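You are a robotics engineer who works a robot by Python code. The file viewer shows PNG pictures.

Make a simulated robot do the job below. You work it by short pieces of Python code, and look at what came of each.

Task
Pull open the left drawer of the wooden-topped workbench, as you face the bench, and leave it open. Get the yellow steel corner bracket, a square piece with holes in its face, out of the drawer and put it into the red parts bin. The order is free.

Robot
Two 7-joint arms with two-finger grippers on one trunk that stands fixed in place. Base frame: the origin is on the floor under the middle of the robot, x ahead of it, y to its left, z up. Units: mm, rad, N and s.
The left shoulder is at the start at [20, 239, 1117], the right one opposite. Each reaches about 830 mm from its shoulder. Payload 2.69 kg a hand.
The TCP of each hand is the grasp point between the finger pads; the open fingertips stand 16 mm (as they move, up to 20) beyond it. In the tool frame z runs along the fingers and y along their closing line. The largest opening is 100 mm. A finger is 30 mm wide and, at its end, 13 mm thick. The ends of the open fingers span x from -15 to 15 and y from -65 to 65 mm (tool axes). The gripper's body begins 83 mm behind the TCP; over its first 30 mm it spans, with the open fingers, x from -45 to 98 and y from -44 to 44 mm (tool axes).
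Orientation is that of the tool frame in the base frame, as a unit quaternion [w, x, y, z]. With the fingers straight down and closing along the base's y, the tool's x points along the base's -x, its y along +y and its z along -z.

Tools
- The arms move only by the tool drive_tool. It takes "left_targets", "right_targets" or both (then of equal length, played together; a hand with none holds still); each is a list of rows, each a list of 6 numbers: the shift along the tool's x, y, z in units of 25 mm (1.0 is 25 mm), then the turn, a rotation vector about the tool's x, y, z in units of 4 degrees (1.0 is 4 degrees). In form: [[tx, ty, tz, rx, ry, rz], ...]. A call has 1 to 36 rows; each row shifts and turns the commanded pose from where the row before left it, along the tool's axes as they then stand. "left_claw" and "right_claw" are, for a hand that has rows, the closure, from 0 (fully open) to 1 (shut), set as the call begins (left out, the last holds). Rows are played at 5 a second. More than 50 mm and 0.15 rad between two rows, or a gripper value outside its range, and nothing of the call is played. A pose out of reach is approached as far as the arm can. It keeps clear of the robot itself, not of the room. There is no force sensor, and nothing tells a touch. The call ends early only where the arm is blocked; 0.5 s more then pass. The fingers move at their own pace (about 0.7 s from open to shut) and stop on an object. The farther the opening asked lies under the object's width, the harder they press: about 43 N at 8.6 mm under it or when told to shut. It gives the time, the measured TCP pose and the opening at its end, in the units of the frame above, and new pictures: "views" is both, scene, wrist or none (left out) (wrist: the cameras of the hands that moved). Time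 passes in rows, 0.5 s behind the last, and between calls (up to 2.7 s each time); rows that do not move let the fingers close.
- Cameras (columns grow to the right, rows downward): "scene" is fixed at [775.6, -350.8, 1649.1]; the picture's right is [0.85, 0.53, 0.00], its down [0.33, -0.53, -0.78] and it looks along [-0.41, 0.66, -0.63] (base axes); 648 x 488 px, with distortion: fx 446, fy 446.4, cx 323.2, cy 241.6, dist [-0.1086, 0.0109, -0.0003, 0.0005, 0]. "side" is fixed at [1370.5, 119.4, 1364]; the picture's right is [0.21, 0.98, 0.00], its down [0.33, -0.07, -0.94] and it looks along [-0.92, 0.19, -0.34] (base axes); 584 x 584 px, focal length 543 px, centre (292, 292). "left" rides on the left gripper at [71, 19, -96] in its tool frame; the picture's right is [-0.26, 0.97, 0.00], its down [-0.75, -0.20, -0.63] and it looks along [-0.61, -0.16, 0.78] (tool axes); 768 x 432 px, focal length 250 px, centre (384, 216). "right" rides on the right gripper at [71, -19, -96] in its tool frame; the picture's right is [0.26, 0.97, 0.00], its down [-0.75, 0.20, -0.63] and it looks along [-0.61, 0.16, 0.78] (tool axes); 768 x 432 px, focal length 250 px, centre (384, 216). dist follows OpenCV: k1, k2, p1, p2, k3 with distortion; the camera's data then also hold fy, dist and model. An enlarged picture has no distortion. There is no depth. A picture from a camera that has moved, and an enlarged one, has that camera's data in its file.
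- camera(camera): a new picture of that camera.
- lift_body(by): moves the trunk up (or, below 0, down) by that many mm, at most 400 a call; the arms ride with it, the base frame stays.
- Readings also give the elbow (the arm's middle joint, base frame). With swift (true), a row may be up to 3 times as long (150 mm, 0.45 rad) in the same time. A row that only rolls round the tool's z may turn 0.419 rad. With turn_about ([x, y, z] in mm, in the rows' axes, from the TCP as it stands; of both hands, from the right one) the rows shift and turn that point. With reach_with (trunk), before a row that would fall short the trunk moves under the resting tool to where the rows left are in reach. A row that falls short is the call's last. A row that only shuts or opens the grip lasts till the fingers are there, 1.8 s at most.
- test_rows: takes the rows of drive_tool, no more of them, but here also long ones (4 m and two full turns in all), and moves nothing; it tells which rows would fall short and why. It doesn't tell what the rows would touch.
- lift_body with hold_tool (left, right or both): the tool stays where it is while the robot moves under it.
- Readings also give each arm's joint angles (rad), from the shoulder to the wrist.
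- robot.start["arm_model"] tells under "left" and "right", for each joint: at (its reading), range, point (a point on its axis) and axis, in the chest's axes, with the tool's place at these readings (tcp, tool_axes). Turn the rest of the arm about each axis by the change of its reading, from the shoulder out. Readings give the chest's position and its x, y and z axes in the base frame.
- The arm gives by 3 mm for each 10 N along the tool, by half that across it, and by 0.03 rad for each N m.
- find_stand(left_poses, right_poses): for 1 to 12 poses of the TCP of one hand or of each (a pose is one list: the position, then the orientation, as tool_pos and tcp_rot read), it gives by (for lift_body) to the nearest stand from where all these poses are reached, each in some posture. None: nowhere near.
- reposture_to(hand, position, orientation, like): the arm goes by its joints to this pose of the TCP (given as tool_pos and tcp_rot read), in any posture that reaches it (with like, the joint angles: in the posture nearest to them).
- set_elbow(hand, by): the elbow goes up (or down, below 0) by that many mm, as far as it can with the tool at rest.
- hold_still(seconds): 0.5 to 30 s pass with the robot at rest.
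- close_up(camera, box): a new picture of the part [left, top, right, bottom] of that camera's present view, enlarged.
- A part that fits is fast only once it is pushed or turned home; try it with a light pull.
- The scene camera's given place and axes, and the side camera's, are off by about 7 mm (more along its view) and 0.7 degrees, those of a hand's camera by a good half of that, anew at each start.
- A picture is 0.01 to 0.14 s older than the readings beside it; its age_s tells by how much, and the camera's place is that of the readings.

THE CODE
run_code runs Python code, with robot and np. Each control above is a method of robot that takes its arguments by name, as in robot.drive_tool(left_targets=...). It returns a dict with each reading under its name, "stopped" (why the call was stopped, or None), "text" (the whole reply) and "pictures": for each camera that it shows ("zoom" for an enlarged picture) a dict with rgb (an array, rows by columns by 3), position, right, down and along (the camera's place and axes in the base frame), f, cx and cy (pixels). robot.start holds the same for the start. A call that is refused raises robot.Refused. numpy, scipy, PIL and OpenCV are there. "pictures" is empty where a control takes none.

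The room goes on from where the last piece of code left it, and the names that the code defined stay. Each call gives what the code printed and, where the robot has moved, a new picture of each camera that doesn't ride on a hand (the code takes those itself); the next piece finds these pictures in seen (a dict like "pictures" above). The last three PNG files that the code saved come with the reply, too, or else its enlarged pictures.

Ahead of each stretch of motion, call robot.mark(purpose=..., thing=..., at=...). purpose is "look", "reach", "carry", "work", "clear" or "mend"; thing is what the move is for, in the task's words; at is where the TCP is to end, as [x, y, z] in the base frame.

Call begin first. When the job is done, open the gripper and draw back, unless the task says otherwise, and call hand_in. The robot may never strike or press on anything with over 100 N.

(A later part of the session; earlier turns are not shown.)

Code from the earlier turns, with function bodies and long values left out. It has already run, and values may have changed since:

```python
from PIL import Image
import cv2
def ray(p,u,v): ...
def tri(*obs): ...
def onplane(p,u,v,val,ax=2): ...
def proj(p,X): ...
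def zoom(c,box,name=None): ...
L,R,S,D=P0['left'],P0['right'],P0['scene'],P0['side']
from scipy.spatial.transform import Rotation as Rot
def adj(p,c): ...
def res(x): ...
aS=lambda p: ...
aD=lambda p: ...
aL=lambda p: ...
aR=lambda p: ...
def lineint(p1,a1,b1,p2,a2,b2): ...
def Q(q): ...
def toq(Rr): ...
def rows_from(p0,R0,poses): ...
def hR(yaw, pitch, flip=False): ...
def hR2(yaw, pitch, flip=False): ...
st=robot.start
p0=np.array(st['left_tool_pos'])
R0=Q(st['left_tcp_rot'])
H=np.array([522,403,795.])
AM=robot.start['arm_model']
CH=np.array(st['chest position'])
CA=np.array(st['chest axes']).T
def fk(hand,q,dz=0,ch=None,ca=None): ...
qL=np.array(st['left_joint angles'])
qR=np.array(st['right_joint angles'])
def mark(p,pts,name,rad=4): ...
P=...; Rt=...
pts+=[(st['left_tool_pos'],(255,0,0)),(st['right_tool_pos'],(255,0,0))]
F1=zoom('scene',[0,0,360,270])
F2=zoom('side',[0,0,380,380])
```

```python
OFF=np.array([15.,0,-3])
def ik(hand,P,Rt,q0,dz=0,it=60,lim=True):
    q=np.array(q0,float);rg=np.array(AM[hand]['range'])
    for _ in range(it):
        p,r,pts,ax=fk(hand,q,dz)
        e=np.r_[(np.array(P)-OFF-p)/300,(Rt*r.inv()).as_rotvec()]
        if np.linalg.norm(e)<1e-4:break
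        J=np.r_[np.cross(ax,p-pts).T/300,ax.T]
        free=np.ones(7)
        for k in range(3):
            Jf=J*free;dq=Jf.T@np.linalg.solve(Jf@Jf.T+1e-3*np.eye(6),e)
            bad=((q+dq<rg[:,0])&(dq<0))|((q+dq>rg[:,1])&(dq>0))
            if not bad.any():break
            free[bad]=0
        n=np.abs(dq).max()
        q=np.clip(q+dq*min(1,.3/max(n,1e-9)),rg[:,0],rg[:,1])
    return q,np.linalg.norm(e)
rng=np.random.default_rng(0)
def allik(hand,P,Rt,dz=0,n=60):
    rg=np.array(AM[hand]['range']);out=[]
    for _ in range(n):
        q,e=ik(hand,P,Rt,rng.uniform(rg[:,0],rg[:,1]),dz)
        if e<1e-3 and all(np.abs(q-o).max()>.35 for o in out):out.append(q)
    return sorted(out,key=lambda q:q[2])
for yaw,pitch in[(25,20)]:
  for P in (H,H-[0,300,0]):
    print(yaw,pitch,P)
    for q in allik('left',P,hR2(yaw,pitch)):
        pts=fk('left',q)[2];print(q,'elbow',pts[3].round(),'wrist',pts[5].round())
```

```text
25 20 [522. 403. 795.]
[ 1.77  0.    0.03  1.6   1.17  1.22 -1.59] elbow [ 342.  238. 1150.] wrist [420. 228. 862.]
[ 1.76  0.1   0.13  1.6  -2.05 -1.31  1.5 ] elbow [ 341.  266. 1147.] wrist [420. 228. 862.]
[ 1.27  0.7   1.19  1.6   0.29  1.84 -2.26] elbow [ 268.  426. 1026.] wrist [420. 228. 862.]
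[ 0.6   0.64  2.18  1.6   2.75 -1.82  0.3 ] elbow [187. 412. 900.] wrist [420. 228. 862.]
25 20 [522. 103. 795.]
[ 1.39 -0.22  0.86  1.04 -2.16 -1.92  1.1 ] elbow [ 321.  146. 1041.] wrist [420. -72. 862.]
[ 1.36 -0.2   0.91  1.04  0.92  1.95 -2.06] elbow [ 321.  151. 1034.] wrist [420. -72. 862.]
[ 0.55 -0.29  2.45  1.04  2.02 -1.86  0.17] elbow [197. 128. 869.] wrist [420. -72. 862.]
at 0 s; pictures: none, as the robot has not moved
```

```python
def body_pts(w):
    # rough outline of the hand in the tool frame
    P=[]
    for s in(-1,1):
        for z,y in[(18,w/2+6),(8,w/2+17),(0,w/2+17),(-20,.75*(w/2+15)+.25*48),(-40,.5*(w/2+15)+.5*48),(-60,.25*(w/2+15)+.75*48),(-80,48),(-120,48)]:
            for x in((-15,15) if z>-79 else(-25,25)):P.append([x,s*y,z])
        for z in(-83,-100,-120):P.append([-45,s*22,z])
    for x in(60,98):
        for y in(0,44):
            for z in(-83,-100,-125):P.append([x,y,z])
    return np.array(P,float)
def boxd(X,lo,hi):
    d=np.maximum(np.maximum(np.array(lo)-X,X-np.array(hi)),0);return np.linalg.norm(d,axis=-1)
for fl in(False,True):
 for yaw,pitch in[(20,20),(25,15),(30,15),(35,15),(40,15),(40,20),(45,15)]:
    Rh=hR2(yaw,pitch,fl);X=H+Rh.apply(body_pts(45))
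    ct=boxd(X,[105,388,860],[2000,1100,898]).min();cf=443-X[:,1].max()
    q=np.array([1.77,0,0.03,1.6,-1.97,-1.22,-1.59 if fl else 1.55]);mx=0
    q,e=ik('left',H,Rh,q);qa=q.copy()
    for d in range(0,460,10):
        qn,e=ik('left',H-[0,d,0],Rh,q)
        if e>1e-3:break
        q=qn;mx=d
    print(fl,yaw,pitch,'top %.0f front %.0f'%(ct,cf),'max pull',mx,qa,q)
```

```text
False 20 20 top 14 front 10 max pull 350 [ 1.76  0.01  0.06  1.53 -1.86 -1.23  1.45] [ 1.2  -0.4   1.06  0.6  -2.39 -1.97  0.86]
False 25 15 top 15 front 11 max pull 350 [ 1.72 -0.03  0.01  1.56 -1.95 -1.28  1.52] [ 1.21 -0.4   0.94  0.66 -2.37 -1.97  0.87]
False 30 15 top 16 front 10 max pull 370 [ 1.73 -0.04 -0.02  1.62 -2.05 -1.27  1.62] [ 1.17 -0.4   1.03  0.69 -2.54 -1.98  0.84]
False 35 15 top 15 front 10 max pull 390 [ 1.73 -0.05 -0.05  1.67 -2.15 -1.28  1.71] [ 1.12 -0.4   1.12  0.71 -2.73 -1.97  0.8 ]
False 40 15 top 14 front 10 max pull 400 [ 1.72 -0.06 -0.09  1.71 -2.26 -1.29  1.8 ] [ 1.18 -0.4   1.    0.8  -2.64 -1.94  0.86]
False 40 20 top 11 front 8 max pull 410 [ 1.76 -0.03 -0.07  1.75 -2.3  -1.24  1.85] [ 1.19 -0.4   1.04  0.82 -2.61 -1.92  0.92]
False 45 15 top 13 front 10 max pull 420 [ 1.71 -0.06 -0.13  1.75 -2.36 -1.32  1.88] [ 1.13 -0.4   1.08  0.8  -2.8  -1.93  0.82]
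True 20 20 top 14 front 10 max pull 350 [ 1.76  0.01  0.06  1.53 -1.86 -1.23 -1.69] [ 1.2  -0.4   1.06  0.6  -2.39 -1.97 -2.28]
True 25 15 top 16 front 11 max pull 350 [ 1.72 -0.03  0.01  1.56 -1.95 -1.28 -1.62] [ 1.21 -0.4   0.94  0.66 -2.37 -1.97 -2.27]
True 30 15 top 17 front 10 max pull 370 [ 1.73 -0.04 -0.02  1.62 -2.05 -1.27 -1.52] [ 1.17 -0.4   1.03  0.69 -2.54 -1.98 -2.3 ]
True 35 15 top 16 front 10 max pull 390 [ 1.73 -0.05 -0.05  1.67 -2.15 -1.28 -1.43] [ 1.12 -0.4   1.12  0.71 -2.73 -1.97 -2.34]
True 40 15 top 14 front 10 max pull 400 [ 1.72 -0.06 -0.09  1.71 -2.26 -1.29 -1.34] [ 1.17 -0.4   1.    0.8  -2.64 -1.94 -2.28]
True 40 20 top 11 front 8 max pull 410 [ 1.76 -0.03 -0.07  1.75 -2.3  -1.24 -1.3 ] [ 1.19 -0.4   1.04  0.82 -2.61 -1.92 -2.23]
True 45 15 top 13 front 10 max pull 420 [ 1.71 -0.06 -0.13  1.75 -2.36 -1.32 -1.26] [ 1.13 -0.4   1.08  0.8  -2.81 -1.93 -2.33]
at 0 s; pictures: none, as the robot has not moved
```

```python
from scipy.interpolate import CubicSpline,PchipInterpolator
from scipy.spatial.transform import Slerp,RotationSpline
def path(wps,vmax=38,wmax=.12,ramp=3,n=None):
    Ps=np.array([w[0] for w in wps],float);Rs=Rot.concatenate([w[1] for w in wps])
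    d=[max(np.linalg.norm(Ps[i+1]-Ps[i])/vmax,(Rs[i].inv()*Rs[i+1]).magnitude()/wmax,1e-3) for i in range(len(wps)-1)]
    t=np.r_[0,np.cumsum(d)]
    fp=PchipInterpolator(t,Ps) if len(wps)>2 else (lambda s:Ps[0]+np.outer(s,Ps[1]-Ps[0])/t[1])
    rv=(Rs[0].inv()*Rs).as_rotvec()
    fr=PchipInterpolator(t,rv) if len(wps)>2 else (lambda s:np.outer(s,rv[1])/t[1])
    s=np.linspace(0,t[-1],600);Pp=fp(s);Rr=Rs[0]*Rot.from_rotvec(fr(s))
    c=np.r_[0,np.cumsum(np.maximum(np.linalg.norm(np.diff(Pp,axis=0),axis=1)/vmax,(Rr[:-1].inv()*Rr[1:]).magnitude()/wmax))]
    N=1
    while True:
        v=np.minimum(1,np.minimum(np.arange(1,N+1),np.arange(N,0,-1))/ramp)
        if v.sum()>=c[-1]:break
        N+=1
    u=np.interp(np.cumsum(v)/v.sum()*c[-1],c,s)
    return list(zip(fp(u),Rs[0]*Rot.from_rotvec(fr(u))))
def sim(poses,q,dz=0,show=3):
    for i,(P,Rt) in enumerate(poses):
        qn,e=ik('left',P,Rt,q,dz);pts=fk('left',qn,dz)[2]
        if i%show==0 or i==len(poses)-1 or e>1e-3:print(i,np.round(P),qn,'dq %.2f'%np.abs(qn-q).max(),'el',pts[3].round(),'wr',pts[5].round(),'ERR' if e>1e-3 else '')
        q=qn
    return q
Rh=hR2(30,15);zh=Rh.apply([0,0,1])
def mix(a,b,f):return a*Rot.from_rotvec((a.inv()*b).as_rotvec()*f)
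PRE=H-zh*75
wps=[(p0,R0),([420,390,1120],mix(R0,Rh,.2)),([470,325,930],mix(R0,Rh,.7)),(PRE,Rh)]
pa=path(wps);print(len(pa),PRE)
q=sim(pa,qL,show=1)
print(robot.test_rows(left_targets=rows_from(p0,R0,pa+[(H,Rh)]+[(H-[0,d,0],Rh) for d in(100,200,250,300,350)]))['text'])
print([round(float(boxd(P+Rt.apply(body_pts(60)),[105,388,860],[2000,1100,945]).min())) for P,Rt in pa])
```

```text
17 [484.5  340.26 811.81]
0 [ 301.  417. 1255.] [ 2.96 -0.23 -0.91  1.61  0.27 -1.6  -0.9 ] dq 0.04 el [  95.  189. 1427.] wr [ 287.  416. 1463.] 
1 [ 320.  415. 1239.] [ 2.92 -0.23 -0.89  1.63  0.3  -1.54 -0.88] dq 0.06 el [ 107.  187. 1423.] wr [ 305.  410. 1447.] 
2 [ 348.  411. 1215.] [ 2.87 -0.25 -0.86  1.65  0.34 -1.44 -0.86] dq 0.10 el [ 125.  181. 1417.] wr [ 330.  398. 1422.] 
3 [ 374.  406. 1188.] [ 2.81 -0.27 -0.82  1.68  0.38 -1.34 -0.85] dq 0.11 el [ 141.  172. 1409.] wr [ 352.  384. 1395.] 
4 [ 397.  399. 1160.] [ 2.76 -0.31 -0.78  1.72  0.41 -1.21 -0.83] dq 0.12 el [ 156.  160. 1399.] wr [ 371.  366. 1365.] 
5 [ 416.  392. 1129.] [ 2.71 -0.36 -0.74  1.78  0.45 -1.08 -0.82] dq 0.14 el [ 169.  145. 1387.] wr [ 384.  345. 1331.] 
6 [ 430.  382. 1096.] [ 2.72 -0.36 -0.61  1.86  0.37 -0.88 -0.71] dq 0.20 el [ 169.  143. 1386.] wr [ 391.  320. 1293.] 
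7 [ 441.  369. 1063.] [ 2.71 -0.37 -0.47  1.94  0.24 -0.68 -0.54] dq 0.20 el [ 171.  136. 1383.] wr [ 393.  288. 1251.] 
8 [ 449.  354. 1032.] [ 2.68 -0.39 -0.36  2.    0.03 -0.5  -0.28] dq 0.26 el [ 179.  126. 1374.] wr [ 392.  255. 1210.] 
9 [ 456.  342. 1003.] [ 2.64 -0.39 -0.24  2.05 -0.42 -0.4   0.22] dq 0.50 el [ 191.  123. 1365.] wr [ 390.  226. 1167.] 
10 [462. 332. 974.] [ 2.56 -0.39 -0.14  2.07 -0.97 -0.42  0.82] dq 0.60 el [ 210.  120. 1350.] wr [ 386.  201. 1122.] 
11 [468. 326. 944.] [ 2.45 -0.38 -0.07  2.06 -1.35 -0.54  1.24] dq 0.43 el [ 235.  120. 1327.] wr [ 383.  182. 1075.] 
12 [473. 325. 911.] [ 2.3  -0.38 -0.05  2.03 -1.56 -0.7   1.49] dq 0.25 el [ 262.  119. 1294.] wr [ 379.  171. 1024.] 
13 [478. 327. 878.] [ 2.14 -0.38 -0.04  1.98 -1.68 -0.87  1.63] dq 0.17 el [ 288.  121. 1253.] wr [375. 165. 971.] 
14 [482. 332. 845.] [ 1.97 -0.37 -0.06  1.89 -1.75 -1.03  1.7 ] dq 0.17 el [ 309.  123. 1206.] wr [371. 164. 916.] 
15 [484. 337. 823.] [ 1.85 -0.39 -0.11  1.82 -1.76 -1.09  1.74] dq 0.12 el [ 315.  119. 1170.] wr [368. 167. 879.] 
16 [484. 340. 812.] [ 1.79 -0.4  -0.14  1.78 -1.77 -1.13  1.75] dq 0.06 el [ 318.  118. 1151.] wr [367. 169. 861.] 
left hand would fall short: row 8, 23 (row 8: the arm would meet the robot's body; short by 11.0 mm and 0.035 rad; no clear posture reaches the last pose from here; it does with the tool turned by [0.0, -0.07, -0.244] rad about the base axes; with reach_with the robot looks for a place from which the rows are in reach)
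[292, 276, 250, 222, 192, 159, 125, 95, 74, 63, 41, 25, 24, 24, 21, 20, 23]
at 0 s; pictures: scene, side
```

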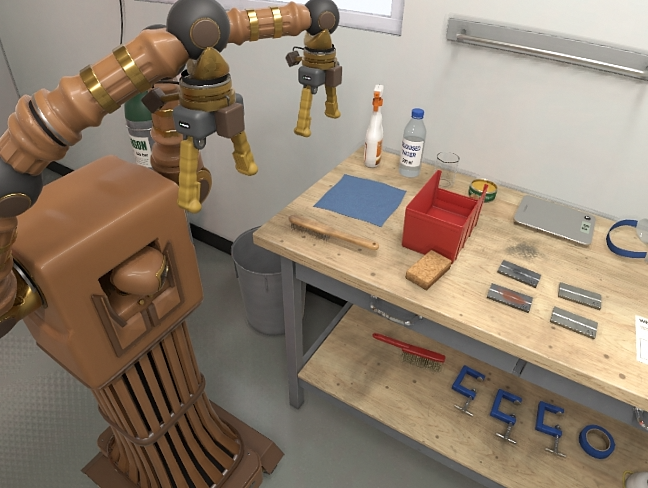

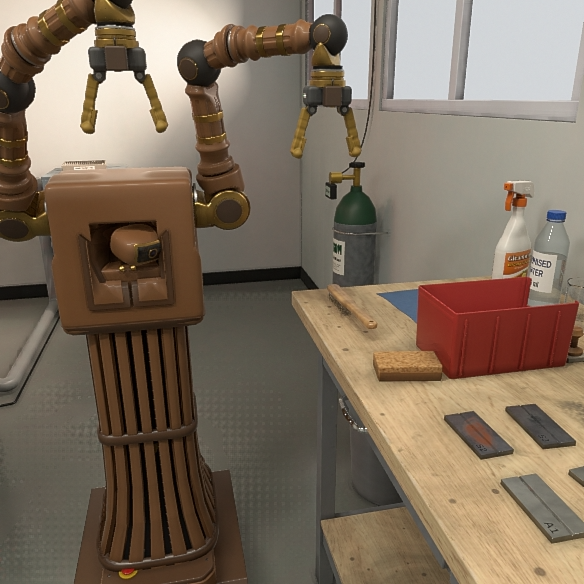

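```python
def simq(poses,q,dz=0):
    out=[]
    for P,Rt in poses:
        q,e=ik('left',P,Rt,q,dz);out.append(q)
    return np.array(out)
PRE=H-zh*60+[10,-12,0]
cands={
'a':[(p0,R0),([440,410,1120],mix(R0,Rh,.08)),([505,330,940],mix(R0,Rh,.4)),([505,315,850],mix(R0,Rh,.75)),(PRE,Rh)],
'b':[(p0,R0),([460,400,1100],mix(R0,Rh,.1)),([520,320,930],mix(R0,Rh,.5)),(PRE,Rh)],
'c':[(p0,R0),([400,400,1080],mix(R0,Rh,.0)),([480,320,930],mix(R0,Rh,.3)),([500,310,840],mix(R0,Rh,.65)),(PRE,Rh)],
'd':[(p0,R0),([470,410,1130],mix(R0,Rh,.15)),([535,335,950],mix(R0,Rh,.55)),(PRE,Rh)],
}
for k,w in cands.items():
    pa=path(w);qs=simq(pa,qL)
    print(k,len(pa),robot.test_rows(left_targets=rows_from(p0,R0,pa+[(H,Rh)]+[(H-[0,d,0],Rh) for d in(100,200,250,300)]))['text'])
    print(' elbow y',[int(fk('left',q)[2][3][1]) for q in qs],'dq',np.abs(np.diff(qs,axis=0)).max().round(2),qs[-1])
    print(' clear',[round(float(boxd(P+Rt.apply(body_pts(60)),[105,388,860],[2000,1100,900]).min())) for P,Rt in pa])
```

```text
a 21 left hand would fall short: row 12 (row 12: the arm would meet the robot's body; short by 29.0 mm and 0.087 rad; no clear posture reaches the last pose from here; it does with the tool turned by [0.157, -0.14, -0.157] rad about the base axes; with reach_with the robot looks for a place from which the rows are in reach)
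 elbow y [191, 194, 197, 198, 198, 196, 192, 180, 162, 140, 136, 128, 125, 123, 123, 125, 126, 127, 129, 125, 124] dq 0.56 [ 1.77 -0.38 -0.15  1.71 -1.76 -1.12  1.7 ]
 clear [338, 324, 302, 278, 251, 223, 191, 159, 130, 105, 86, 59, 36, 26, 28, 32, 34, 33, 29, 25, 23]
b 20 left hand would fall short: row 11 (row 11: the arm would meet the robot's body; short by 25.0 mm and 0.07 rad; no clear posture reaches the last pose from here; it does with the tool turned by [0.157, -0.14, -0.157] rad about the base axes; with reach_with the robot looks for a place from which the rows are in reach)
 elbow y [191, 194, 197, 198, 197, 194, 189, 178, 156, 130, 126, 123, 121, 120, 120, 122, 123, 125, 119, 119] dq 0.49 [ 1.76 -0.39 -0.16  1.71 -1.75 -1.1   1.7 ]
 clear [338, 324, 301, 277, 250, 222, 191, 158, 129, 105, 86, 63, 45, 30, 27, 26, 25, 24, 24, 23]
c 21 left hand would fall short: row 12, 26 (row 12: the arm would meet the robot's body; short by 32.0 mm and 0.122 rad; no clear posture reaches the last pose from here; it does with the tool turned by [0.157, -0.14, -0.157] rad about the base axes; with reach_with the robot looks for a place from which the rows are in reach)
 elbow y [189, 189, 190, 192, 194, 197, 199, 188, 167, 140, 132, 122, 120, 119, 119, 122, 124, 125, 127, 122, 121] dq 0.62 [ 1.77 -0.39 -0.16  1.71 -1.75 -1.11  1.7 ]
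 clear [334, 312, 280, 248, 216, 183, 151, 122, 96, 71, 49, 34, 28, 30, 34, 37, 38, 35, 30, 26, 23]
d 19 left hand would fall short: row 11 (row 11: the arm would meet the robot's body; short by 26.0 mm and 0.07 rad; no clear posture reaches the last pose from here; it does with the tool turned by [0.157, -0.14, -0.157] rad about the base axes; with reach_with the robot looks for a place from which the rows are in reach)
 elbow y [192, 195, 199, 199, 197, 193, 185, 168, 145, 140, 132, 130, 128, 128, 126, 128, 129, 121, 121] dq 0.49 [ 1.77 -0.39 -0.16  1.71 -1.75 -1.11  1.7 ]
 clear [339, 329, 310, 289, 265, 237, 205, 172, 141, 113, 90, 73, 51, 27, 14, 15, 16, 21, 23]
at 0 s; pictures: scene, side
```

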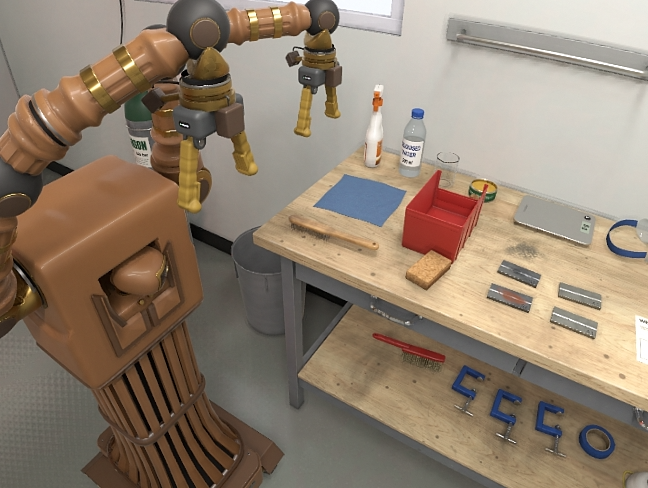

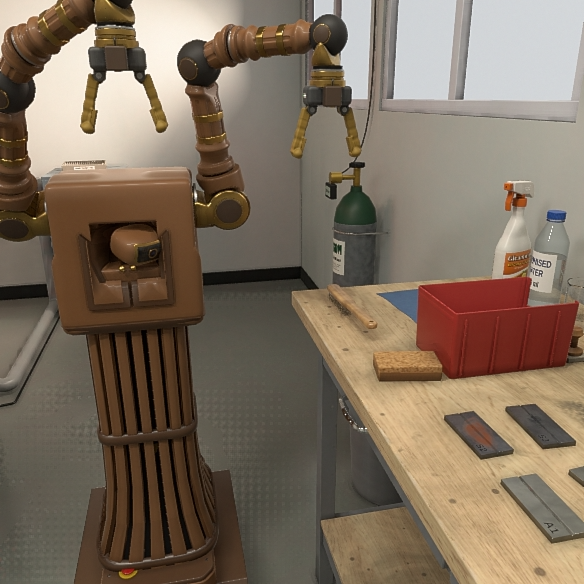

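```python
pr0=np.array(st['right_tool_pos']);Rr0=Q(st['right_tcp_rot'])
for k in 'ab':
  pa=path(cands[k]);full=pa+[(H,Rh)]+[(H-[0,d,0],Rh) for d in(100,200,250,300)]
  for dv in([0,-60,0],[0,-120,0],[0,-200,0]):
    s=np.clip(np.arange(1,len(full)+1)/8,0,1);s=s*s*(3-2*s)
    pr=[(pr0+np.array(dv)*x,Rr0) for x in s]
    print(k,dv,robot.test_rows(left_targets=rows_from(p0,R0,full),right_targets=rows_from(pr0,Rr0,pr))['text'])
qe,e=ik('left',PRE,Rh,[1.77,0.05,0.2,1.75,-2.0,-1.2,1.6]);print(qe,e)
for f in np.linspace(0,1,11):
    P,Rt,pts,_=fk('left',qL+(qe-qL)*f);P=P+OFF
    print(P.round(),Rt.apply([0,0,1]),pts[3].round(),round(float(boxd(P+Rt.apply(body_pts(60)),[105,388,860],[2000,1100,900]).min())))
```

```text
a [0, -60, 0] left hand would fall short: row 12 (row 12: the arm would meet the robot's body; short by 29.0 mm and 0.087 rad; no clear posture reaches the last pose from here; it does with the tool turned by [0.157, -0.14, -0.157] rad about the base axes; with reach_with the robot looks for a place from which the rows are in reach)
a [0, -120, 0] left hand would fall short: row 12 (row 12: the arm would meet the robot's body; short by 29.0 mm and 0.087 rad; no clear posture reaches the last pose from here; it does with the tool turned by [0.157, -0.14, -0.157] rad about the base axes; with reach_with the robot looks for a place from which the rows are in reach)
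a [0, -200, 0] left hand would fall short: row 12 (row 12: the arm would meet the robot's body; short by 29.0 mm and 0.087 rad; no clear posture reaches the last pose from here; it does with the tool turned by [0.157, -0.14, -0.157] rad about the base axes; with reach_with the robot looks for a place from which the rows are in reach)
b [0, -60, 0] left hand would fall short: row 11 (row 11: the arm would meet the robot's body; short by 25.0 mm and 0.07 rad; no clear posture reaches the last pose from here; it does with the tool turned by [0.157, -0.14, -0.157] rad about the base axes; with reach_with the robot looks for a place from which the rows are in reach)
b [0, -120, 0] left hand would fall short: row 11 (row 11: the arm would meet the robot's body; short by 25.0 mm and 0.07 rad; no clear posture reaches the last pose from here; it does with the tool turned by [0.157, -0.14, -0.157] rad about the base axes; with reach_with the robot looks for a place from which the rows are in reach)
b [0, -200, 0] left hand would fall short: row 11 (row 11: the arm would meet the robot's body; short by 25.0 mm and 0.07 rad; no clear posture reaches the last pose from here; it does with the tool turned by [0.157, -0.14, -0.157] rad about the base axes; with reach_with the robot looks for a place from which the rows are in reach)
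[ 1.77 -0.09  0.13  1.71 -1.98 -1.42  1.6 ] 2.5557512241147605e-06
[ 285.  418. 1264.] [ 0.01 -0.   -1.  ] [  82.  189. 1430.] 346
[ 289.  430. 1225.] [-0.29  0.13 -0.95] [ 123.  191. 1419.] 298
[ 296.  444. 1196.] [-0.52  0.29 -0.8 ] [ 161.  194. 1404.] 260
[ 310.  458. 1172.] [-0.65  0.46 -0.6 ] [ 197.  196. 1383.] 229
[ 335.  470. 1147.] [-0.67  0.63 -0.38] [ 230.  198. 1359.] 199
[ 368.  476. 1116.] [-0.59  0.79 -0.18] [ 259.  199. 1330.] 166
[ 406.  474. 1074.] [-0.41  0.91 -0.04] [ 285.  201. 1298.] 124
[ 445.  460. 1021.] [-0.18  0.98  0.03] [ 306.  202. 1264.] 66
[477. 434. 956.] [0.07 1.   0.01] [ 322.  204. 1227.] 7
[497. 394. 883.] [ 0.31  0.95 -0.08] [ 333.  205. 1190.] 14
[502. 341. 808.] [ 0.5   0.84 -0.22] [ 340.  207. 1151.] 23
at 0 s; pictures: scene, side
```

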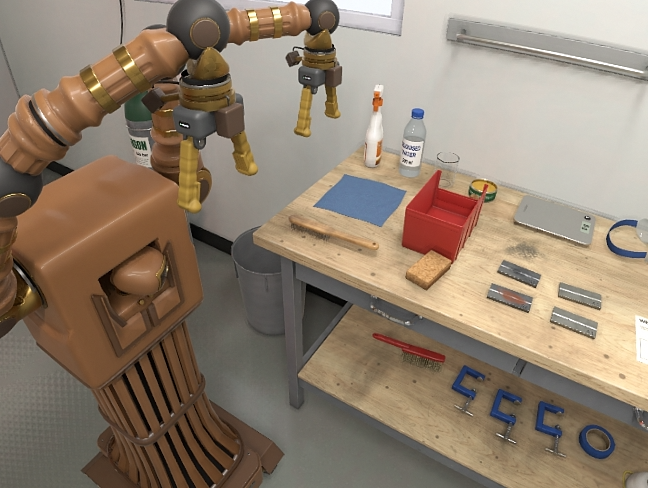

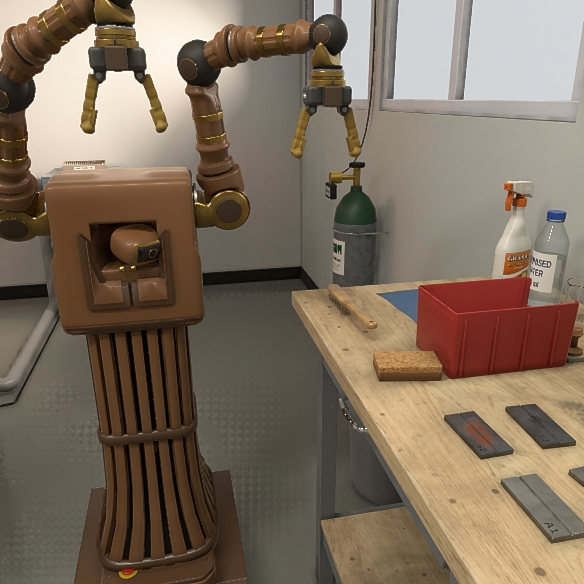

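```python
import time
t0=time.time();good=[];rng=np.random.default_rng(1);nt=0
tail=[(H,Rh)]+[(H-[0,d,0],Rh) for d in(100,200,250,300)]
BP=body_pts(60)
while time.time()-t0<50 and nt<150:
    w1=([rng.uniform(340,480),rng.uniform(400,480),rng.uniform(1060,1150)],Rot.from_rotvec([0,rng.uniform(0,.45),0])*mix(R0,Rh,rng.uniform(.1,.6)))
    w2=([rng.uniform(440,530),rng.uniform(315,370),rng.uniform(900,960)],Rot.from_rotvec([0,rng.uniform(0,.35),0])*mix(R0,Rh,rng.uniform(.45,.95)))
    w=[(p0,R0),w1,w2,(PRE,Rh)];pa=path(w)
    cl=min(boxd(P+Rt.apply(BP),[105,388,860],[2000,1100,900]).min() for P,Rt in pa)
    if cl<21:continue
    nt+=1
    tx=robot.test_rows(left_targets=rows_from(p0,R0,pa+tail))['text']
    if 'fall short' not in tx:
        qs=simq(pa,qL);good.append((w,pa,qs));print(len(good)-1,len(pa),np.round(w1[0]),np.round(w2[0]),'dq',np.abs(np.diff(qs,axis=0)).max().round(2),'minq2',qs[:,1].min().round(2),tx[:80])
print(nt)
```

```text
114
at 0 s; pictures: scene, side
```

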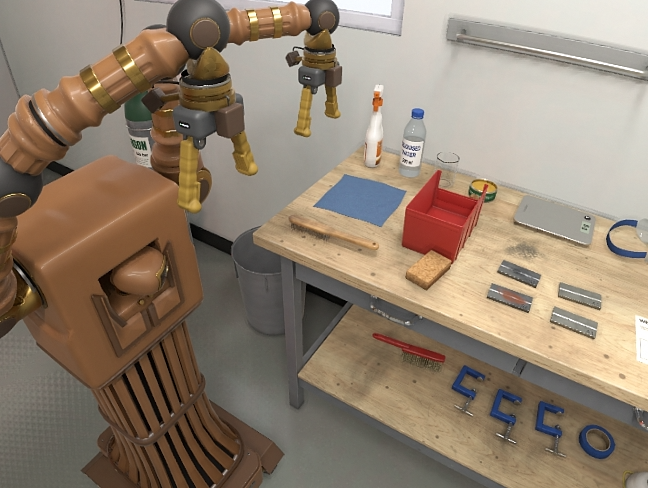

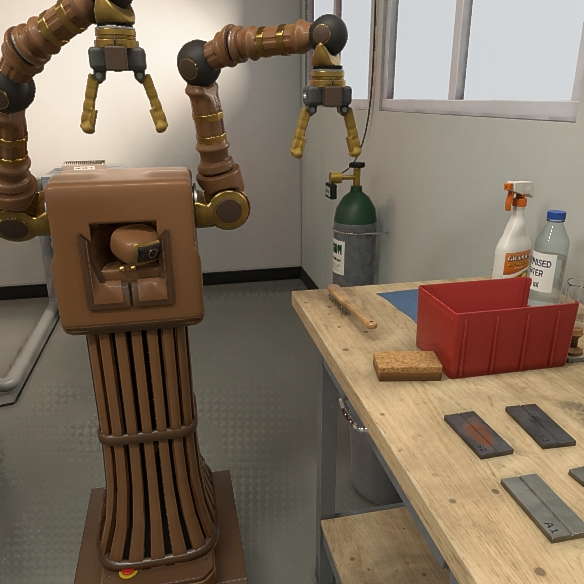

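```python
import re
def probe(w,tl=[]):
    pa=path(w,ramp=1,vmax=30);tx=robot.test_rows(left_targets=rows_from(p0,R0,pa+tl))['text']
    m=re.search(r'row ([\d, ]+)\((row (\d+): [^;]*)',tx)
    if not m:print('  ok',tx[:100]);return
    i=int(m.group(3))-1;qs=simq(pa+tl,qL);pts=fk('left',qs[max(i-1,0)])[2]
    print('  ',m.group(1),m.group(2),'of',len(pa),'| P',np.round((pa+tl)[i][0]),'q',qs[max(i-1,0)],'el',pts[3].round(),'wr',pts[5].round())
for z in(1150,1000,900,800):
    print(z);probe([(p0,R0),([430,418,z],R0),([430,100,z],R0)])
print('late');probe([(p0,R0),([430,418,1000],R0),([480,330,880],R0),([480,310,800],mix(R0,Rh,.3)),(PRE,Rh)])
probe([(p0,R0),([430,418,700],R0),(PRE,Rh)])
probe([(p0,R0),([430,550,1100],mix(R0,Rh,.6)),([500,500,800],Rh),(PRE,Rh)])
```

```text
1150
   17  row 17: the arm would meet the other arm of 17 | P [ 430.  100. 1150.] q [ 2.9  -0.36 -0.04  1.59  0.37 -1.34 -0.05] el [ 121.  126. 1402.] wr [ 417.  130. 1358.]
1000
   21  row 21: the arm would meet the other arm of 21 | P [ 430.  100. 1000.] q [ 2.72 -0.38  0.03  1.84  0.44 -0.89 -0.1 ] el [ 170.  118. 1376.] wr [ 417.  130. 1208.]
900
  ok every row is in reach
800
   25  row 25: the arm would meet the robot's body of 27 | P [430. 159. 800.] q [ 2.19 -0.38 -0.16  1.88  0.88 -0.47 -0.6 ] el [ 282.  123. 1266.] wr [ 417.  189. 1008.]
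late
   19  row 19: the arm would meet the robot's body of 28 | P [480. 311. 804.] q [ 2.1  -0.32 -0.42  1.75  0.77 -0.46 -0.7 ] el [ 301.  149. 1249.] wr [ 451.  273. 1022.]
   26, 27, 28, 29, 30, 31, 32  row 26: the arm would meet the robot's body of 32 | P [477. 380. 735.] q [ 1.79 -0.32 -0.48  1.71  0.86  0.01 -0.77] el [ 329.  152. 1156.] wr [415. 287. 904.]
  ok every row is in reach
at 0 s; pictures: scene, side
```

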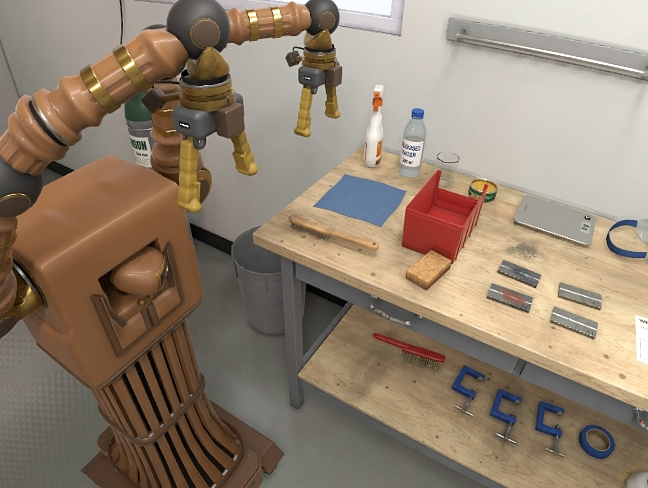

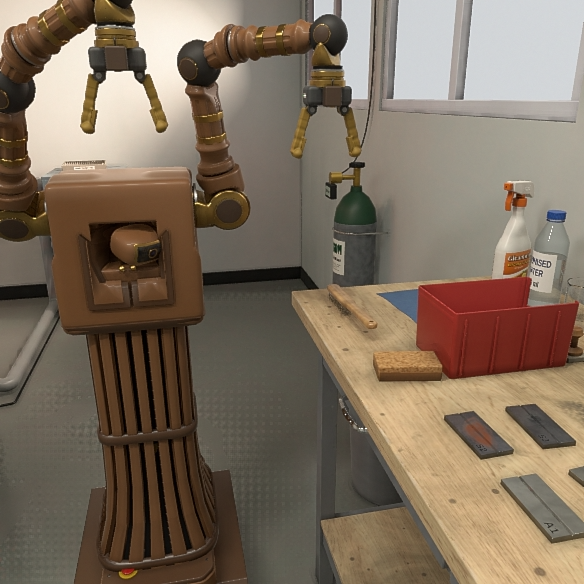

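```python
def ik_sw(P,Rt,q,q3):
    q=np.array(q,float)
    for _ in range(40):
        q[2]+=np.clip(q3-q[2],-.15,.15);q,e=ik('left',P,Rt,q)
    return q,e
MID=np.array([475,315,985.]);Rm_=mix(R0,Rh,.8)
for q3 in(.2,.45,.7):
    qm,e=ik_sw(MID,Rm_,[2.3,0.1,0.3,2,-1.8,-1,1.5],q3);print('q3',q3,qm,e)
    for f in np.linspace(0,1,7):
        P,Rt,pts,_=fk('left',qL+(qm-qL)*f);P=P+OFF
        print('   ',P.round(),Rt.apply([0,0,1]),pts[3].round(),round(float(boxd(P+Rt.apply(body_pts(100)),[105,388,860],[2000,1100,945]).min())))
    pa=path([(MID,Rm_),([490,318,870],mix(R0,Rh,.95)),(PRE,Rh)])
    print([round(float(boxd(P+Rt.apply(body_pts(60)),[105,388,860],[2000,1100,900]).min())) for P,Rt in pa])
    q=sim(pa+[(H,Rh)]+[(H-[0,d,0],Rh) for d in range(25,351,25)],qm,show=4)
```

```text
q3 0.2 [ 2.47 -0.11  0.2   2.07 -1.62 -1.05  1.3 ] 9.046484745015395e-08
    [ 285.  418. 1264.] [ 0.01 -0.   -1.  ] [  82.  189. 1430.] 301
    [ 286.  431. 1212.] [-0.31  0.2  -0.93] [ 114.  191. 1422.] 232
    [ 299.  445. 1176.] [-0.49  0.45 -0.75] [ 143.  193. 1412.] 180
    [ 332.  451. 1144.] [-0.45  0.7  -0.55] [ 171.  194. 1399.] 137
    [ 383.  438. 1104.] [-0.24  0.88 -0.41] [ 197.  195. 1384.] 93
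    [ 437.  394. 1050.] [ 0.09  0.92 -0.38] [ 220.  196. 1367.] 41
    [475. 315. 985.] [ 0.41  0.78 -0.47] [ 241.  196. 1349.] 81
[76, 68, 52, 37, 30, 24, 23]
0 [476. 315. 973.] [ 2.43 -0.14  0.19  2.07 -1.65 -1.06  1.36] dq 0.05 el [ 250.  189. 1338.] wr [ 375.  154. 1068.] 
4 [495. 325. 841.] [ 1.9  -0.29  0.01  1.81 -1.8  -1.22  1.65] dq 0.14 el [ 321.  147. 1189.] wr [380. 154. 896.] 
8 [522. 378. 795.] [ 1.72 -0.2  -0.11  1.61 -1.9  -1.17  1.65] dq 0.05 el [ 337.  177. 1134.] wr [405. 207. 844.] 
12 [522. 278. 795.] [ 1.72 -0.35  0.03  1.53 -1.71 -1.29  1.52] dq 0.04 el [ 324.  128. 1131.] wr [405. 107. 844.] 
16 [522. 178. 795.] [ 1.65 -0.39  0.26  1.33 -1.69 -1.53  1.36] dq 0.07 el [ 317.  111. 1110.] wr [405.   7. 844.] 
20 [522.  78. 795.] [ 1.43 -0.4   0.59  0.97 -1.96 -1.83  1.11] dq 0.12 el [ 304.   98. 1050.] wr [405. -93. 844.] 
21 [522.  53. 795.] [ 1.32 -0.4   0.76  0.83 -2.18 -1.91  1.  ] dq 0.21 el [ 294.   95. 1022.] wr [ 405. -118.  844.] 
q3 0.45 [ 2.36  0.22  0.45  2.07 -1.8  -1.43  1.25] 9.891354840194158e-05
    [ 285.  418. 1264.] [ 0.01 -0.   -1.  ] [  82.  189. 1430.] 301
    [ 281.  426. 1197.] [-0.4   0.13 -0.91] [ 121.  208. 1422.] 221
    [ 286.  439. 1152.] [-0.62  0.36 -0.7 ] [ 157.  227. 1409.] 160
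    [ 315.  447. 1114.] [-0.59  0.64 -0.49] [ 189.  245. 1392.] 111
    [ 365.  436. 1071.] [-0.35  0.86 -0.38] [ 218.  263. 1371.] 62
    [ 424.  394. 1024.] [ 0.03  0.92 -0.39] [ 242.  280. 1347.] 19
    [475. 315. 985.] [ 0.41  0.78 -0.47] [ 262.  298. 1322.] 81
[76, 68, 52, 37, 30, 24, 23]
0 [476. 315. 973.] [ 2.32  0.2   0.44  2.07 -1.83 -1.44  1.29] dq 0.04 el [ 271.  291. 1313.] wr [ 375.  154. 1068.] 
4 [495. 325. 841.] [ 1.86  0.02  0.28  1.81 -2.02 -1.53  1.53] dq 0.12 el [ 337.  237. 1181.] wr [380. 154. 896.] 
8 [522. 378. 795.] [ 1.71  0.07  0.17  1.61 -2.13 -1.44  1.52] dq 0.04 el [ 343.  256. 1132.] wr [405. 207. 844.] 
12 [522. 278. 795.] [ 1.67 -0.09  0.31  1.53 -1.98 -1.56  1.45] dq 0.04 el [ 341.  200. 1121.] wr [405. 107. 844.] 
16 [522. 178. 795.] [ 1.6  -0.27  0.41  1.33 -1.86 -1.66  1.33] dq 0.06 el [ 328.  142. 1099.] wr [405.   7. 844.] 
20 [522.  78. 795.] [ 1.41 -0.38  0.63  0.97 -2.02 -1.85  1.1 ] dq 0.12 el [ 305.  104. 1046.] wr [405. -93. 844.] 
21 [522.  53. 795.] [ 1.31 -0.4   0.77  0.83 -2.2  -1.92  0.99] dq 0.18 el [ 294.   96. 1021.] wr [ 405. -118.  844.] 
q3 0.7 [ 2.19  0.47  0.7   2.07 -1.96 -1.72  1.16] 9.13371086014578e-05
    [ 285.  418. 1264.] [ 0.01 -0.   -1.  ] [  82.  189. 1430.] 301
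    [ 279.  420. 1185.] [-0.47  0.08 -0.88] [ 130.  220. 1420.] 211
    [ 281.  430. 1133.] [-0.72  0.33 -0.61] [ 174.  251. 1401.] 146
    [ 310.  438. 1090.] [-0.66  0.64 -0.4 ] [ 211.  280. 1374.] 93
    [ 362.  425. 1043.] [-0.37  0.87 -0.33] [ 240.  309. 1343.] 37
    [ 421.  382. 1001.] [ 0.02  0.92 -0.4 ] [ 261.  338. 1308.] 9
    [475. 315. 985.] [ 0.41  0.78 -0.47] [ 274.  367. 1271.] 81
[76, 68, 52, 37, 30, 24, 23]
0 [476. 315. 973.] [ 2.16  0.44  0.68  2.07 -1.99 -1.73  1.19] dq 0.03 el [ 281.  360. 1263.] wr [ 375.  154. 1068.] 
4 [495. 325. 841.] [ 1.76  0.25  0.5   1.81 -2.22 -1.76  1.4 ] dq 0.10 el [ 335.  304. 1151.] wr [380. 154. 896.] 
8 [522. 378. 795.] [ 1.65  0.28  0.41  1.61 -2.33 -1.63  1.38] dq 0.04 el [ 334.  316. 1113.] wr [405. 207. 844.] 
12 [522. 278. 795.] [ 1.59  0.09  0.54  1.53 -2.2  -1.75  1.34] dq 0.05 el [ 343.  254. 1097.] wr [405. 107. 844.] 
16 [522. 178. 795.] [ 1.51 -0.11  0.64  1.33 -2.11 -1.84  1.25] dq 0.06 el [ 336.  185. 1074.] wr [405.   7. 844.] 
20 [522.  78. 795.] [ 1.39 -0.36  0.68  0.97 -2.07 -1.87  1.09] dq 0.11 el [ 307.  109. 1042.] wr [404. -93. 844.] 
21 [522.  53. 795.] [ 1.29 -0.38  0.83  0.83 -2.26 -1.94  0.98] dq 0.19 el [ 295.  100. 1016.] wr [ 405. -118.  844.]
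at 0 s; pictures: none, as the robot has not moved
```

```python
Rh=hR2(35,15);zh=Rh.apply([0,0,1]);PRE=H-zh*62+[5,-10,0]
MID=np.array([400,365,1100.]);Rm_=mix(R0,Rh,.2)
for q3 in(.4,.7):
    qm,e=ik_sw(MID,Rm_,[2.5,0.1,0.3,2,-.5,-1.2,0.2],q3);print('q3',q3,qm,e)
    for f in np.linspace(0,1,7):
        P,Rt,pts,_=fk('left',qL+(qm-qL)*f);P=P+OFF
        print('   ',P.round(),Rt.apply([0,0,1]),pts[3].round(),round(float(boxd(P+Rt.apply(body_pts(100)),[105,388,860],[2000,1100,945]).min())))
    pa=path([(MID,Rm_),([470,318,920],mix(R0,Rh,.7)),(PRE,Rh)])
    print([round(float(boxd(P+Rt.apply(body_pts(60)),[105,388,860],[2000,1100,900]).min())) for P,Rt in pa])
    q=sim(pa+[(H,Rh)]+[(H-[0,d,0],Rh) for d in range(25,351,25)],qm,show=2)
```

```text
q3 0.4 [ 2.91  0.76  0.4   1.95 -1.08 -1.4   0.53] 9.79937696094579e-05
    [ 285.  418. 1264.] [ 0.01 -0.   -1.  ] [  82.  189. 1430.] 301
    [ 288.  424. 1204.] [-0.22 -0.04 -0.97] [  92.  237. 1432.] 236
    [ 294.  424. 1156.] [-0.37  0.01 -0.93] [ 100.  285. 1426.] 189
    [ 308.  418. 1119.] [-0.41  0.1  -0.91] [ 105.  331. 1414.] 149
    [ 331.  406. 1095.] [-0.34  0.2  -0.92] [ 108.  375. 1397.] 124
    [ 364.  387. 1087.] [-0.16  0.25 -0.95] [ 106.  416. 1373.] 120
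    [ 400.  365. 1100.] [ 0.1   0.24 -0.96] [ 102.  453. 1345.] 142
[171, 154, 130, 109, 91, 72, 51, 34, 27, 21, 20, 20]
0 [ 405.  360. 1091.] [ 2.88  0.73  0.4   1.98 -1.11 -1.37  0.56] dq 0.04 el [ 109.  446. 1348.] wr [ 365.  303. 1289.] 
2 [ 427.  338. 1043.] [ 2.75  0.58  0.4   2.07 -1.3  -1.21  0.77] dq 0.13 el [ 151.  406. 1360.] wr [ 370.  252. 1227.] 
4 [450. 323. 986.] [ 2.56  0.37  0.37  2.12 -1.57 -1.12  1.08] dq 0.16 el [ 211.  344. 1355.] wr [ 372.  206. 1144.] 
6 [468. 318. 927.] [ 2.33  0.16  0.32  2.1  -1.82 -1.16  1.38] dq 0.14 el [ 271.  282. 1316.] wr [ 370.  177. 1054.] 
8 [482. 324. 868.] [ 2.07  0.    0.23  1.99 -1.99 -1.29  1.6 ] dq 0.14 el [ 317.  233. 1244.] wr [365. 168. 956.] 
10 [490. 340. 818.] [ 1.83 -0.08  0.12  1.84 -2.07 -1.41  1.7 ] dq 0.10 el [ 338.  209. 1168.] wr [360. 178. 872.] 
12 [522. 403. 795.] [ 1.73  0.   -0.    1.67 -2.19 -1.32  1.68] dq 0.13 el [ 343.  240. 1137.] wr [389. 241. 842.] 
14 [522. 353. 795.] [ 1.72 -0.07  0.07  1.66 -2.1  -1.38  1.63] dq 0.05 el [ 342.  213. 1136.] wr [389. 191. 842.] 
16 [522. 303. 795.] [ 1.71 -0.15  0.15  1.62 -2.01 -1.43  1.58] dq 0.04 el [ 339.  186. 1133.] wr [389. 141. 842.] 
18 [522. 253. 795.] [ 1.7  -0.23  0.21  1.56 -1.93 -1.48  1.52] dq 0.04 el [ 334.  160. 1127.] wr [389.  91. 842.] 
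20 [522. 203. 795.] [ 1.67 -0.3   0.27  1.46 -1.86 -1.53  1.45] dq 0.05 el [ 326.  135. 1118.] wr [389.  41. 842.] 
22 [522. 153. 795.] [ 1.63 -0.38  0.32  1.34 -1.8  -1.58  1.37] dq 0.07 el [ 316.  110. 1106.] wr [389.  -9. 842.] 
24 [522. 103. 795.] [ 1.54 -0.39  0.46  1.18 -1.89 -1.72  1.26] dq 0.09 el [ 312.  104. 1080.] wr [389. -59. 842.] 
26 [522.  53. 795.] [ 1.38 -0.4   0.67  0.96 -2.12 -1.86  1.08] dq 0.15 el [ 300.   97. 1039.] wr [ 389. -109.  842.] 
q3 0.7 [ 2.73  0.95  0.7   1.95 -1.23 -1.62  0.62] 7.230939852688364e-05
    [ 285.  418. 1264.] [ 0.01 -0.   -1.  ] [  82.  189. 1430.] 301
    [ 290.  416. 1191.] [-0.3  -0.07 -0.95] [ 103.  246. 1429.] 221
    [ 294.  408. 1137.] [-0.49 -0.01 -0.87] [ 119.  302. 1418.] 167
    [ 307.  398. 1100.] [-0.53  0.11 -0.84] [ 130.  356. 1397.] 133
    [ 331.  385. 1078.] [-0.43  0.22 -0.87] [ 134.  405. 1369.] 117
    [ 365.  372. 1076.] [-0.2   0.27 -0.94] [ 132.  450. 1334.] 118
    [ 400.  365. 1100.] [ 0.1   0.24 -0.96] [ 121.  490. 1294.] 142
[171, 154, 130, 109, 91, 72, 51, 34, 27, 21, 20, 20]
0 [ 405.  360. 1091.] [ 2.71  0.93  0.7   1.98 -1.26 -1.59  0.65] dq 0.03 el [ 128.  485. 1297.] wr [ 365.  303. 1289.] 
2 [ 427.  338. 1043.] [ 2.59  0.79  0.66  2.07 -1.45 -1.46  0.82] dq 0.12 el [ 166.  454. 1309.] wr [ 370.  252. 1227.] 
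4 [450. 323. 986.] [ 2.42  0.6   0.61  2.12 -1.7  -1.4   1.06] dq 0.13 el [ 221.  406. 1307.] wr [ 372.  206. 1144.] 
6 [468. 318. 927.] [ 2.22  0.41  0.53  2.1  -1.94 -1.43  1.29] dq 0.11 el [ 277.  352. 1277.] wr [ 370.  177. 1054.] 
8 [482. 324. 868.] [ 1.99  0.24  0.42  1.99 -2.12 -1.53  1.47] dq 0.12 el [ 320.  305. 1219.] wr [365. 168. 956.] 
10 [490. 340. 818.] [ 1.78  0.14  0.32  1.84 -2.24 -1.62  1.56] dq 0.09 el [ 339.  276. 1154.] wr [360. 178. 872.] 
12 [522. 403. 795.] [ 1.71  0.21  0.21  1.67 -2.36 -1.49  1.53] dq 0.14 el [ 337.  301. 1130.] wr [389. 241. 842.] 
14 [522. 353. 795.] [ 1.69  0.13  0.28  1.66 -2.27 -1.56  1.5 ] dq 0.04 el [ 342.  273. 1125.] wr [389. 191. 842.] 
16 [522. 303. 795.] [ 1.66  0.05  0.35  1.62 -2.2  -1.62  1.47] dq 0.04 el [ 344.  243. 1119.] wr [389. 141. 842.] 
18 [522. 253. 795.] [ 1.64 -0.04  0.42  1.56 -2.13 -1.67  1.43] dq 0.04 el [ 343.  213. 1110.] wr [389.  91. 842.] 
20 [522. 203. 795.] [ 1.6  -0.13  0.48  1.46 -2.07 -1.71  1.38] dq 0.05 el [ 338.  182. 1100.] wr [389.  41. 842.] 
22 [522. 153. 795.] [ 1.56 -0.23  0.52  1.34 -2.02 -1.75  1.31] dq 0.07 el [ 330.  151. 1087.] wr [389.  -9. 842.] 
24 [522. 103. 795.] [ 1.51 -0.34  0.55  1.18 -1.99 -1.78  1.23] dq 0.09 el [ 317.  118. 1071.] wr [389. -59. 842.] 
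26 [522.  53. 795.] [ 1.38 -0.39  0.69  0.96 -2.14 -1.87  1.08] dq 0.15 el [ 301.   98. 1038.] wr [ 389. -109.  842.]
at 0 s; pictures: none, as the robot has not moved
```

```python
print('cyl',tri((aS(S),140,148),(aD(D),350,258)))
for MID,f_,q3 in[([430,310,1050],.3,.85),([440,295,1030],.4,.85),([450,280,1020],.5,.85)]:
    MID=np.array(MID,float);Rm_=mix(R0,Rh,f_)
    qm,e=ik_sw(MID,Rm_,[2.5,0.1,0.3,2,-.9,-1.2,0.5],q3);print('q3',q3,qm,e)
    for f in np.linspace(0,1,9):
        P,Rt,pts,_=fk('left',qL+(qm-qL)*f);P=P+OFF
        print('   ',P.round(),Rt.apply([0,0,1]),pts[3].round(),round(float(boxd(P+Rt.apply(body_pts(100)),[105,388,860],[2000,1100,945]).min())))
    pa=path([(MID,Rm_),([474,310,900],mix(R0,Rh,.8)),(PRE,Rh)])
    print([round(float(boxd(P+Rt.apply(body_pts(60)),[105,388,860],[2000,1100,900]).min())) for P,Rt in pa])
    q=sim(pa+[(H,Rh)]+[(H-[0,d,0],Rh) for d in range(25,301,25)],qm,show=4)
```

```text
cyl (array([-1178.8,   961. ,   580. ]), [3.9, 3.9])
q3 0.85 [ 2.47  0.8   0.85  2.01 -1.39 -1.55  0.85] 6.974075040677485e-05
    [ 285.  418. 1264.] [ 0.01 -0.   -1.  ] [  82.  189. 1430.] 301
    [ 293.  414. 1199.] [-0.28 -0.03 -0.96] [ 108.  226. 1427.] 231
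    [ 297.  407. 1147.] [-0.48  0.03 -0.88] [ 132.  262. 1419.] 180
    [ 304.  398. 1105.] [-0.59  0.14 -0.8 ] [ 152.  297. 1406.] 138
    [ 317.  387. 1071.] [-0.59  0.28 -0.76] [ 169.  331. 1388.] 106
    [ 337.  372. 1045.] [-0.49  0.39 -0.78] [ 181.  365. 1367.] 88
    [ 365.  351. 1030.] [-0.32  0.44 -0.84] [ 187.  396. 1344.] 83
    [ 397.  329. 1030.] [-0.09  0.43 -0.9 ] [ 189.  427. 1319.] 89
    [ 430.  310. 1050.] [ 0.17  0.36 -0.92] [ 184.  456. 1292.] 109
[145, 136, 120, 102, 83, 64, 47, 37, 25, 21, 20]
0 [ 432.  310. 1044.] [ 2.46  0.79  0.84  2.03 -1.43 -1.54  0.87] dq 0.04 el [ 188.  452. 1293.] wr [ 380.  231. 1233.] 
4 [458. 310. 963.] [ 2.26  0.54  0.67  2.13 -1.86 -1.52  1.17] dq 0.12 el [ 255.  388. 1281.] wr [ 367.  177. 1102.] 
8 [486. 329. 841.] [ 1.83  0.23  0.43  1.91 -2.25 -1.67  1.49] dq 0.12 el [ 333.  301. 1171.] wr [359. 168. 905.] 
12 [522. 378. 795.] [ 1.68  0.23  0.31  1.67 -2.37 -1.58  1.47] dq 0.04 el [ 337.  305. 1122.] wr [389. 216. 842.] 
16 [522. 278. 795.] [ 1.63  0.06  0.45  1.59 -2.22 -1.7   1.41] dq 0.05 el [ 343.  245. 1107.] wr [389. 116. 842.] 
20 [522. 178. 795.] [ 1.56 -0.14  0.57  1.41 -2.12 -1.78  1.32] dq 0.06 el [ 337.  180. 1086.] wr [389.  16. 842.] 
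23 [522. 103. 795.] [ 1.48 -0.3   0.61  1.18 -2.07 -1.82  1.21] dq 0.09 el [ 319.  128. 1064.] wr [389. -59. 842.] 
q3 0.85 [ 2.4   0.71  0.85  2.06 -1.51 -1.55  0.95] 9.206983534303596e-05
    [ 285.  418. 1264.] [ 0.01 -0.   -1.  ] [  82.  189. 1430.] 301
    [ 291.  414. 1198.] [-0.3  -0.01 -0.95] [ 111.  222. 1426.] 232
    [ 294.  409. 1146.] [-0.52  0.07 -0.85] [ 137.  254. 1417.] 176
    [ 301.  403. 1103.] [-0.62  0.22 -0.75] [ 161.  286. 1404.] 130
    [ 315.  394. 1067.] [-0.6   0.38 -0.7 ] [ 180.  316. 1387.] 93
    [ 339.  378. 1038.] [-0.48  0.51 -0.71] [ 195.  346. 1366.] 71
    [ 369.  355. 1019.] [-0.29  0.57 -0.77] [ 205.  375. 1344.] 75
    [ 404.  325. 1014.] [-0.04  0.55 -0.83] [ 210.  404. 1320.] 82
    [ 440.  295. 1030.] [ 0.23  0.46 -0.86] [ 209.  431. 1295.] 101
[135, 124, 106, 86, 66, 47, 34, 24, 21, 20]
0 [ 442.  295. 1023.] [ 2.39  0.69  0.84  2.07 -1.55 -1.54  0.98] dq 0.04 el [ 214.  427. 1295.] wr [ 377.  195. 1198.] 
4 [466. 304. 934.] [ 2.15  0.44  0.64  2.11 -1.97 -1.57  1.28] dq 0.11 el [ 283.  359. 1260.] wr [ 364.  160. 1053.] 
8 [490. 339. 819.] [ 1.75  0.21  0.39  1.84 -2.3  -1.69  1.51] dq 0.08 el [ 337.  297. 1144.] wr [359. 177. 871.] 
12 [522. 353. 795.] [ 1.67  0.2   0.36  1.66 -2.34 -1.61  1.45] dq 0.04 el [ 339.  292. 1118.] wr [389. 191. 842.] 
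16 [522. 253. 795.] [ 1.61  0.02  0.49  1.56 -2.2  -1.73  1.39] dq 0.05 el [ 343.  231. 1102.] wr [389.  91. 842.] 
20 [522. 153. 795.] [ 1.53 -0.18  0.59  1.34 -2.1  -1.8   1.28] dq 0.07 el [ 333.  164. 1079.] wr [389.  -9. 842.] 
22 [522. 103. 795.] [ 1.48 -0.29  0.62  1.18 -2.08 -1.83  1.21] dq 0.09 el [ 320.  129. 1063.] wr [389. -59. 842.] 
q3 0.85 [ 2.35  0.6   0.85  2.07 -1.61 -1.57  1.04] 8.750393830810026e-05
    [ 285.  418. 1264.] [ 0.01 -0.   -1.  ] [  82.  189. 1430.] 301
    [ 290.  413. 1199.] [-0.31  0.01 -0.95] [ 113.  218. 1425.] 233
    [ 292.  409. 1148.] [-0.54  0.11 -0.83] [ 142.  246. 1416.] 175
    [ 300.  405. 1107.] [-0.64  0.28 -0.71] [ 167.  273. 1402.] 128
    [ 317.  398. 1071.] [-0.61  0.47 -0.64] [ 189.  299. 1385.] 89
    [ 343.  382. 1041.] [-0.47  0.62 -0.63] [ 207.  326. 1366.] 61
    [ 377.  356. 1018.] [-0.25  0.69 -0.68] [ 220.  351. 1344.] 65
    [ 414.  320. 1009.] [ 0.02  0.66 -0.75] [ 229.  377. 1321.] 86
    [ 450.  280. 1020.] [ 0.29  0.56 -0.78] [ 232.  403. 1297.] 105
[134, 118, 93, 69, 46, 32, 22, 20, 20]
0 [ 452.  282. 1011.] [ 2.33  0.58  0.83  2.08 -1.65 -1.57  1.06] dq 0.04 el [ 238.  398. 1295.] wr [ 373.  164. 1169.] 
4 [474. 310. 901.] [ 2.04  0.36  0.58  2.06 -2.09 -1.62  1.36] dq 0.11 el [ 306.  338. 1232.] wr [ 362.  157. 1000.] 
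8 [491. 344. 808.] [ 1.7   0.21  0.37  1.8  -2.33 -1.71  1.51] dq 0.04 el [ 338.  296. 1130.] wr [359. 182. 855.] 
12 [522. 328. 795.] [ 1.65  0.16  0.4   1.64 -2.31 -1.65  1.43] dq 0.04 el [ 341.  279. 1114.] wr [389. 166. 842.] 
16 [522. 228. 795.] [ 1.59 -0.02  0.53  1.51 -2.18 -1.76  1.36] dq 0.05 el [ 342.  216. 1096.] wr [389.  66. 842.] 
20 [522. 128. 795.] [ 1.5  -0.23  0.62  1.26 -2.1  -1.82  1.24] dq 0.08 el [ 327.  148. 1070.] wr [389. -34. 842.] 
21 [522. 103. 795.] [ 1.47 -0.29  0.63  1.18 -2.09 -1.83  1.2 ] dq 0.09 el [ 320.  130. 1062.] wr [389. -59. 842.]
at 0 s; pictures: none, as the robot has not moved
```

```python
MID=np.array([440,295,1040.]);Rm_=mix(R0,Rh,.37)
qm,e=ik_sw(MID,Rm_,[2.5,0.1,0.3,2,-.9,-1.2,0.5],.9);print(qm,e)
robot.mark(purpose='reach',thing='left drawer handle',at=[float(v) for v in H])
r=robot.reposture_to(hand='left',position=[float(v) for v in MID],orientation=toq(Rm_),like=[float(v) for v in qm])
print(r['text'])
def cur(r):return np.array(r['left_tool_pos']),Q(r['left_tcp_rot'])
p,Rc=cur(r);q=np.array(r['left_joint angles'])
print('model diff',p-fk('left',q,ch=r['chest position'],ca=np.array(r['chest axes']).T)[0])
pa=path([(p,Rc),([474,308,900],mix(R0,Rh,.8)),(PRE,Rh)])
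print(robot.test_rows(left_targets=rows_from(p,Rc,pa+[(H,Rh)]+[(H-[0,d,0],Rh) for d in range(25,376,25)]))['text'],len(pa))
```

```text
[ 2.39  0.74  0.9   2.03 -1.48 -1.58  0.92] 8.425437433057257e-05
time_s: 4.2
left_tool_pos: [440.5, 295.1, 1038.5]
left_tcp_rot: [0.091, 0.075, 0.965, 0.233]
left_width: 99.9
left_joint angles: [2.459, 0.714, 0.829, 2.049, -1.461, -1.525, 0.927]
left_elbow: [199.0, 434.0, 1304.3]
right_tool_pos: [363.1, 43.2, 1321.2]
right_tcp_rot: [0.0, 0.001, 1.0, -0.001]
right_width: 99.9
right_joint angles: [2.62, -0.127, 1.265, 0.812, 2.62, 1.983, -2.14]
right_elbow: [186.8, -171.2, 1384.9]
trunk travel left (down, up): [-344.0, 346.0]
chest position: [19.0, 0.2, 1116.1]
chest axes: [[0.9999, 0.0002, -0.0172], [-0.0002, 1.0, -0.0001], [0.0172, 0.0001, 0.9999]]
model diff [18.61 -0.27 -7.8 ]
left hand would fall short: row 26 (row 26: the arm would meet the robot's body; short by 25.0 mm and 0.0 rad; no clear posture reaches the last pose from here; it does with the tool turned by [0.0, -0.07, -0.244] rad about the base axes; with reach_with the robot looks for a place from which the rows are in reach) 10
at 4 s; pictures: scene, side
```

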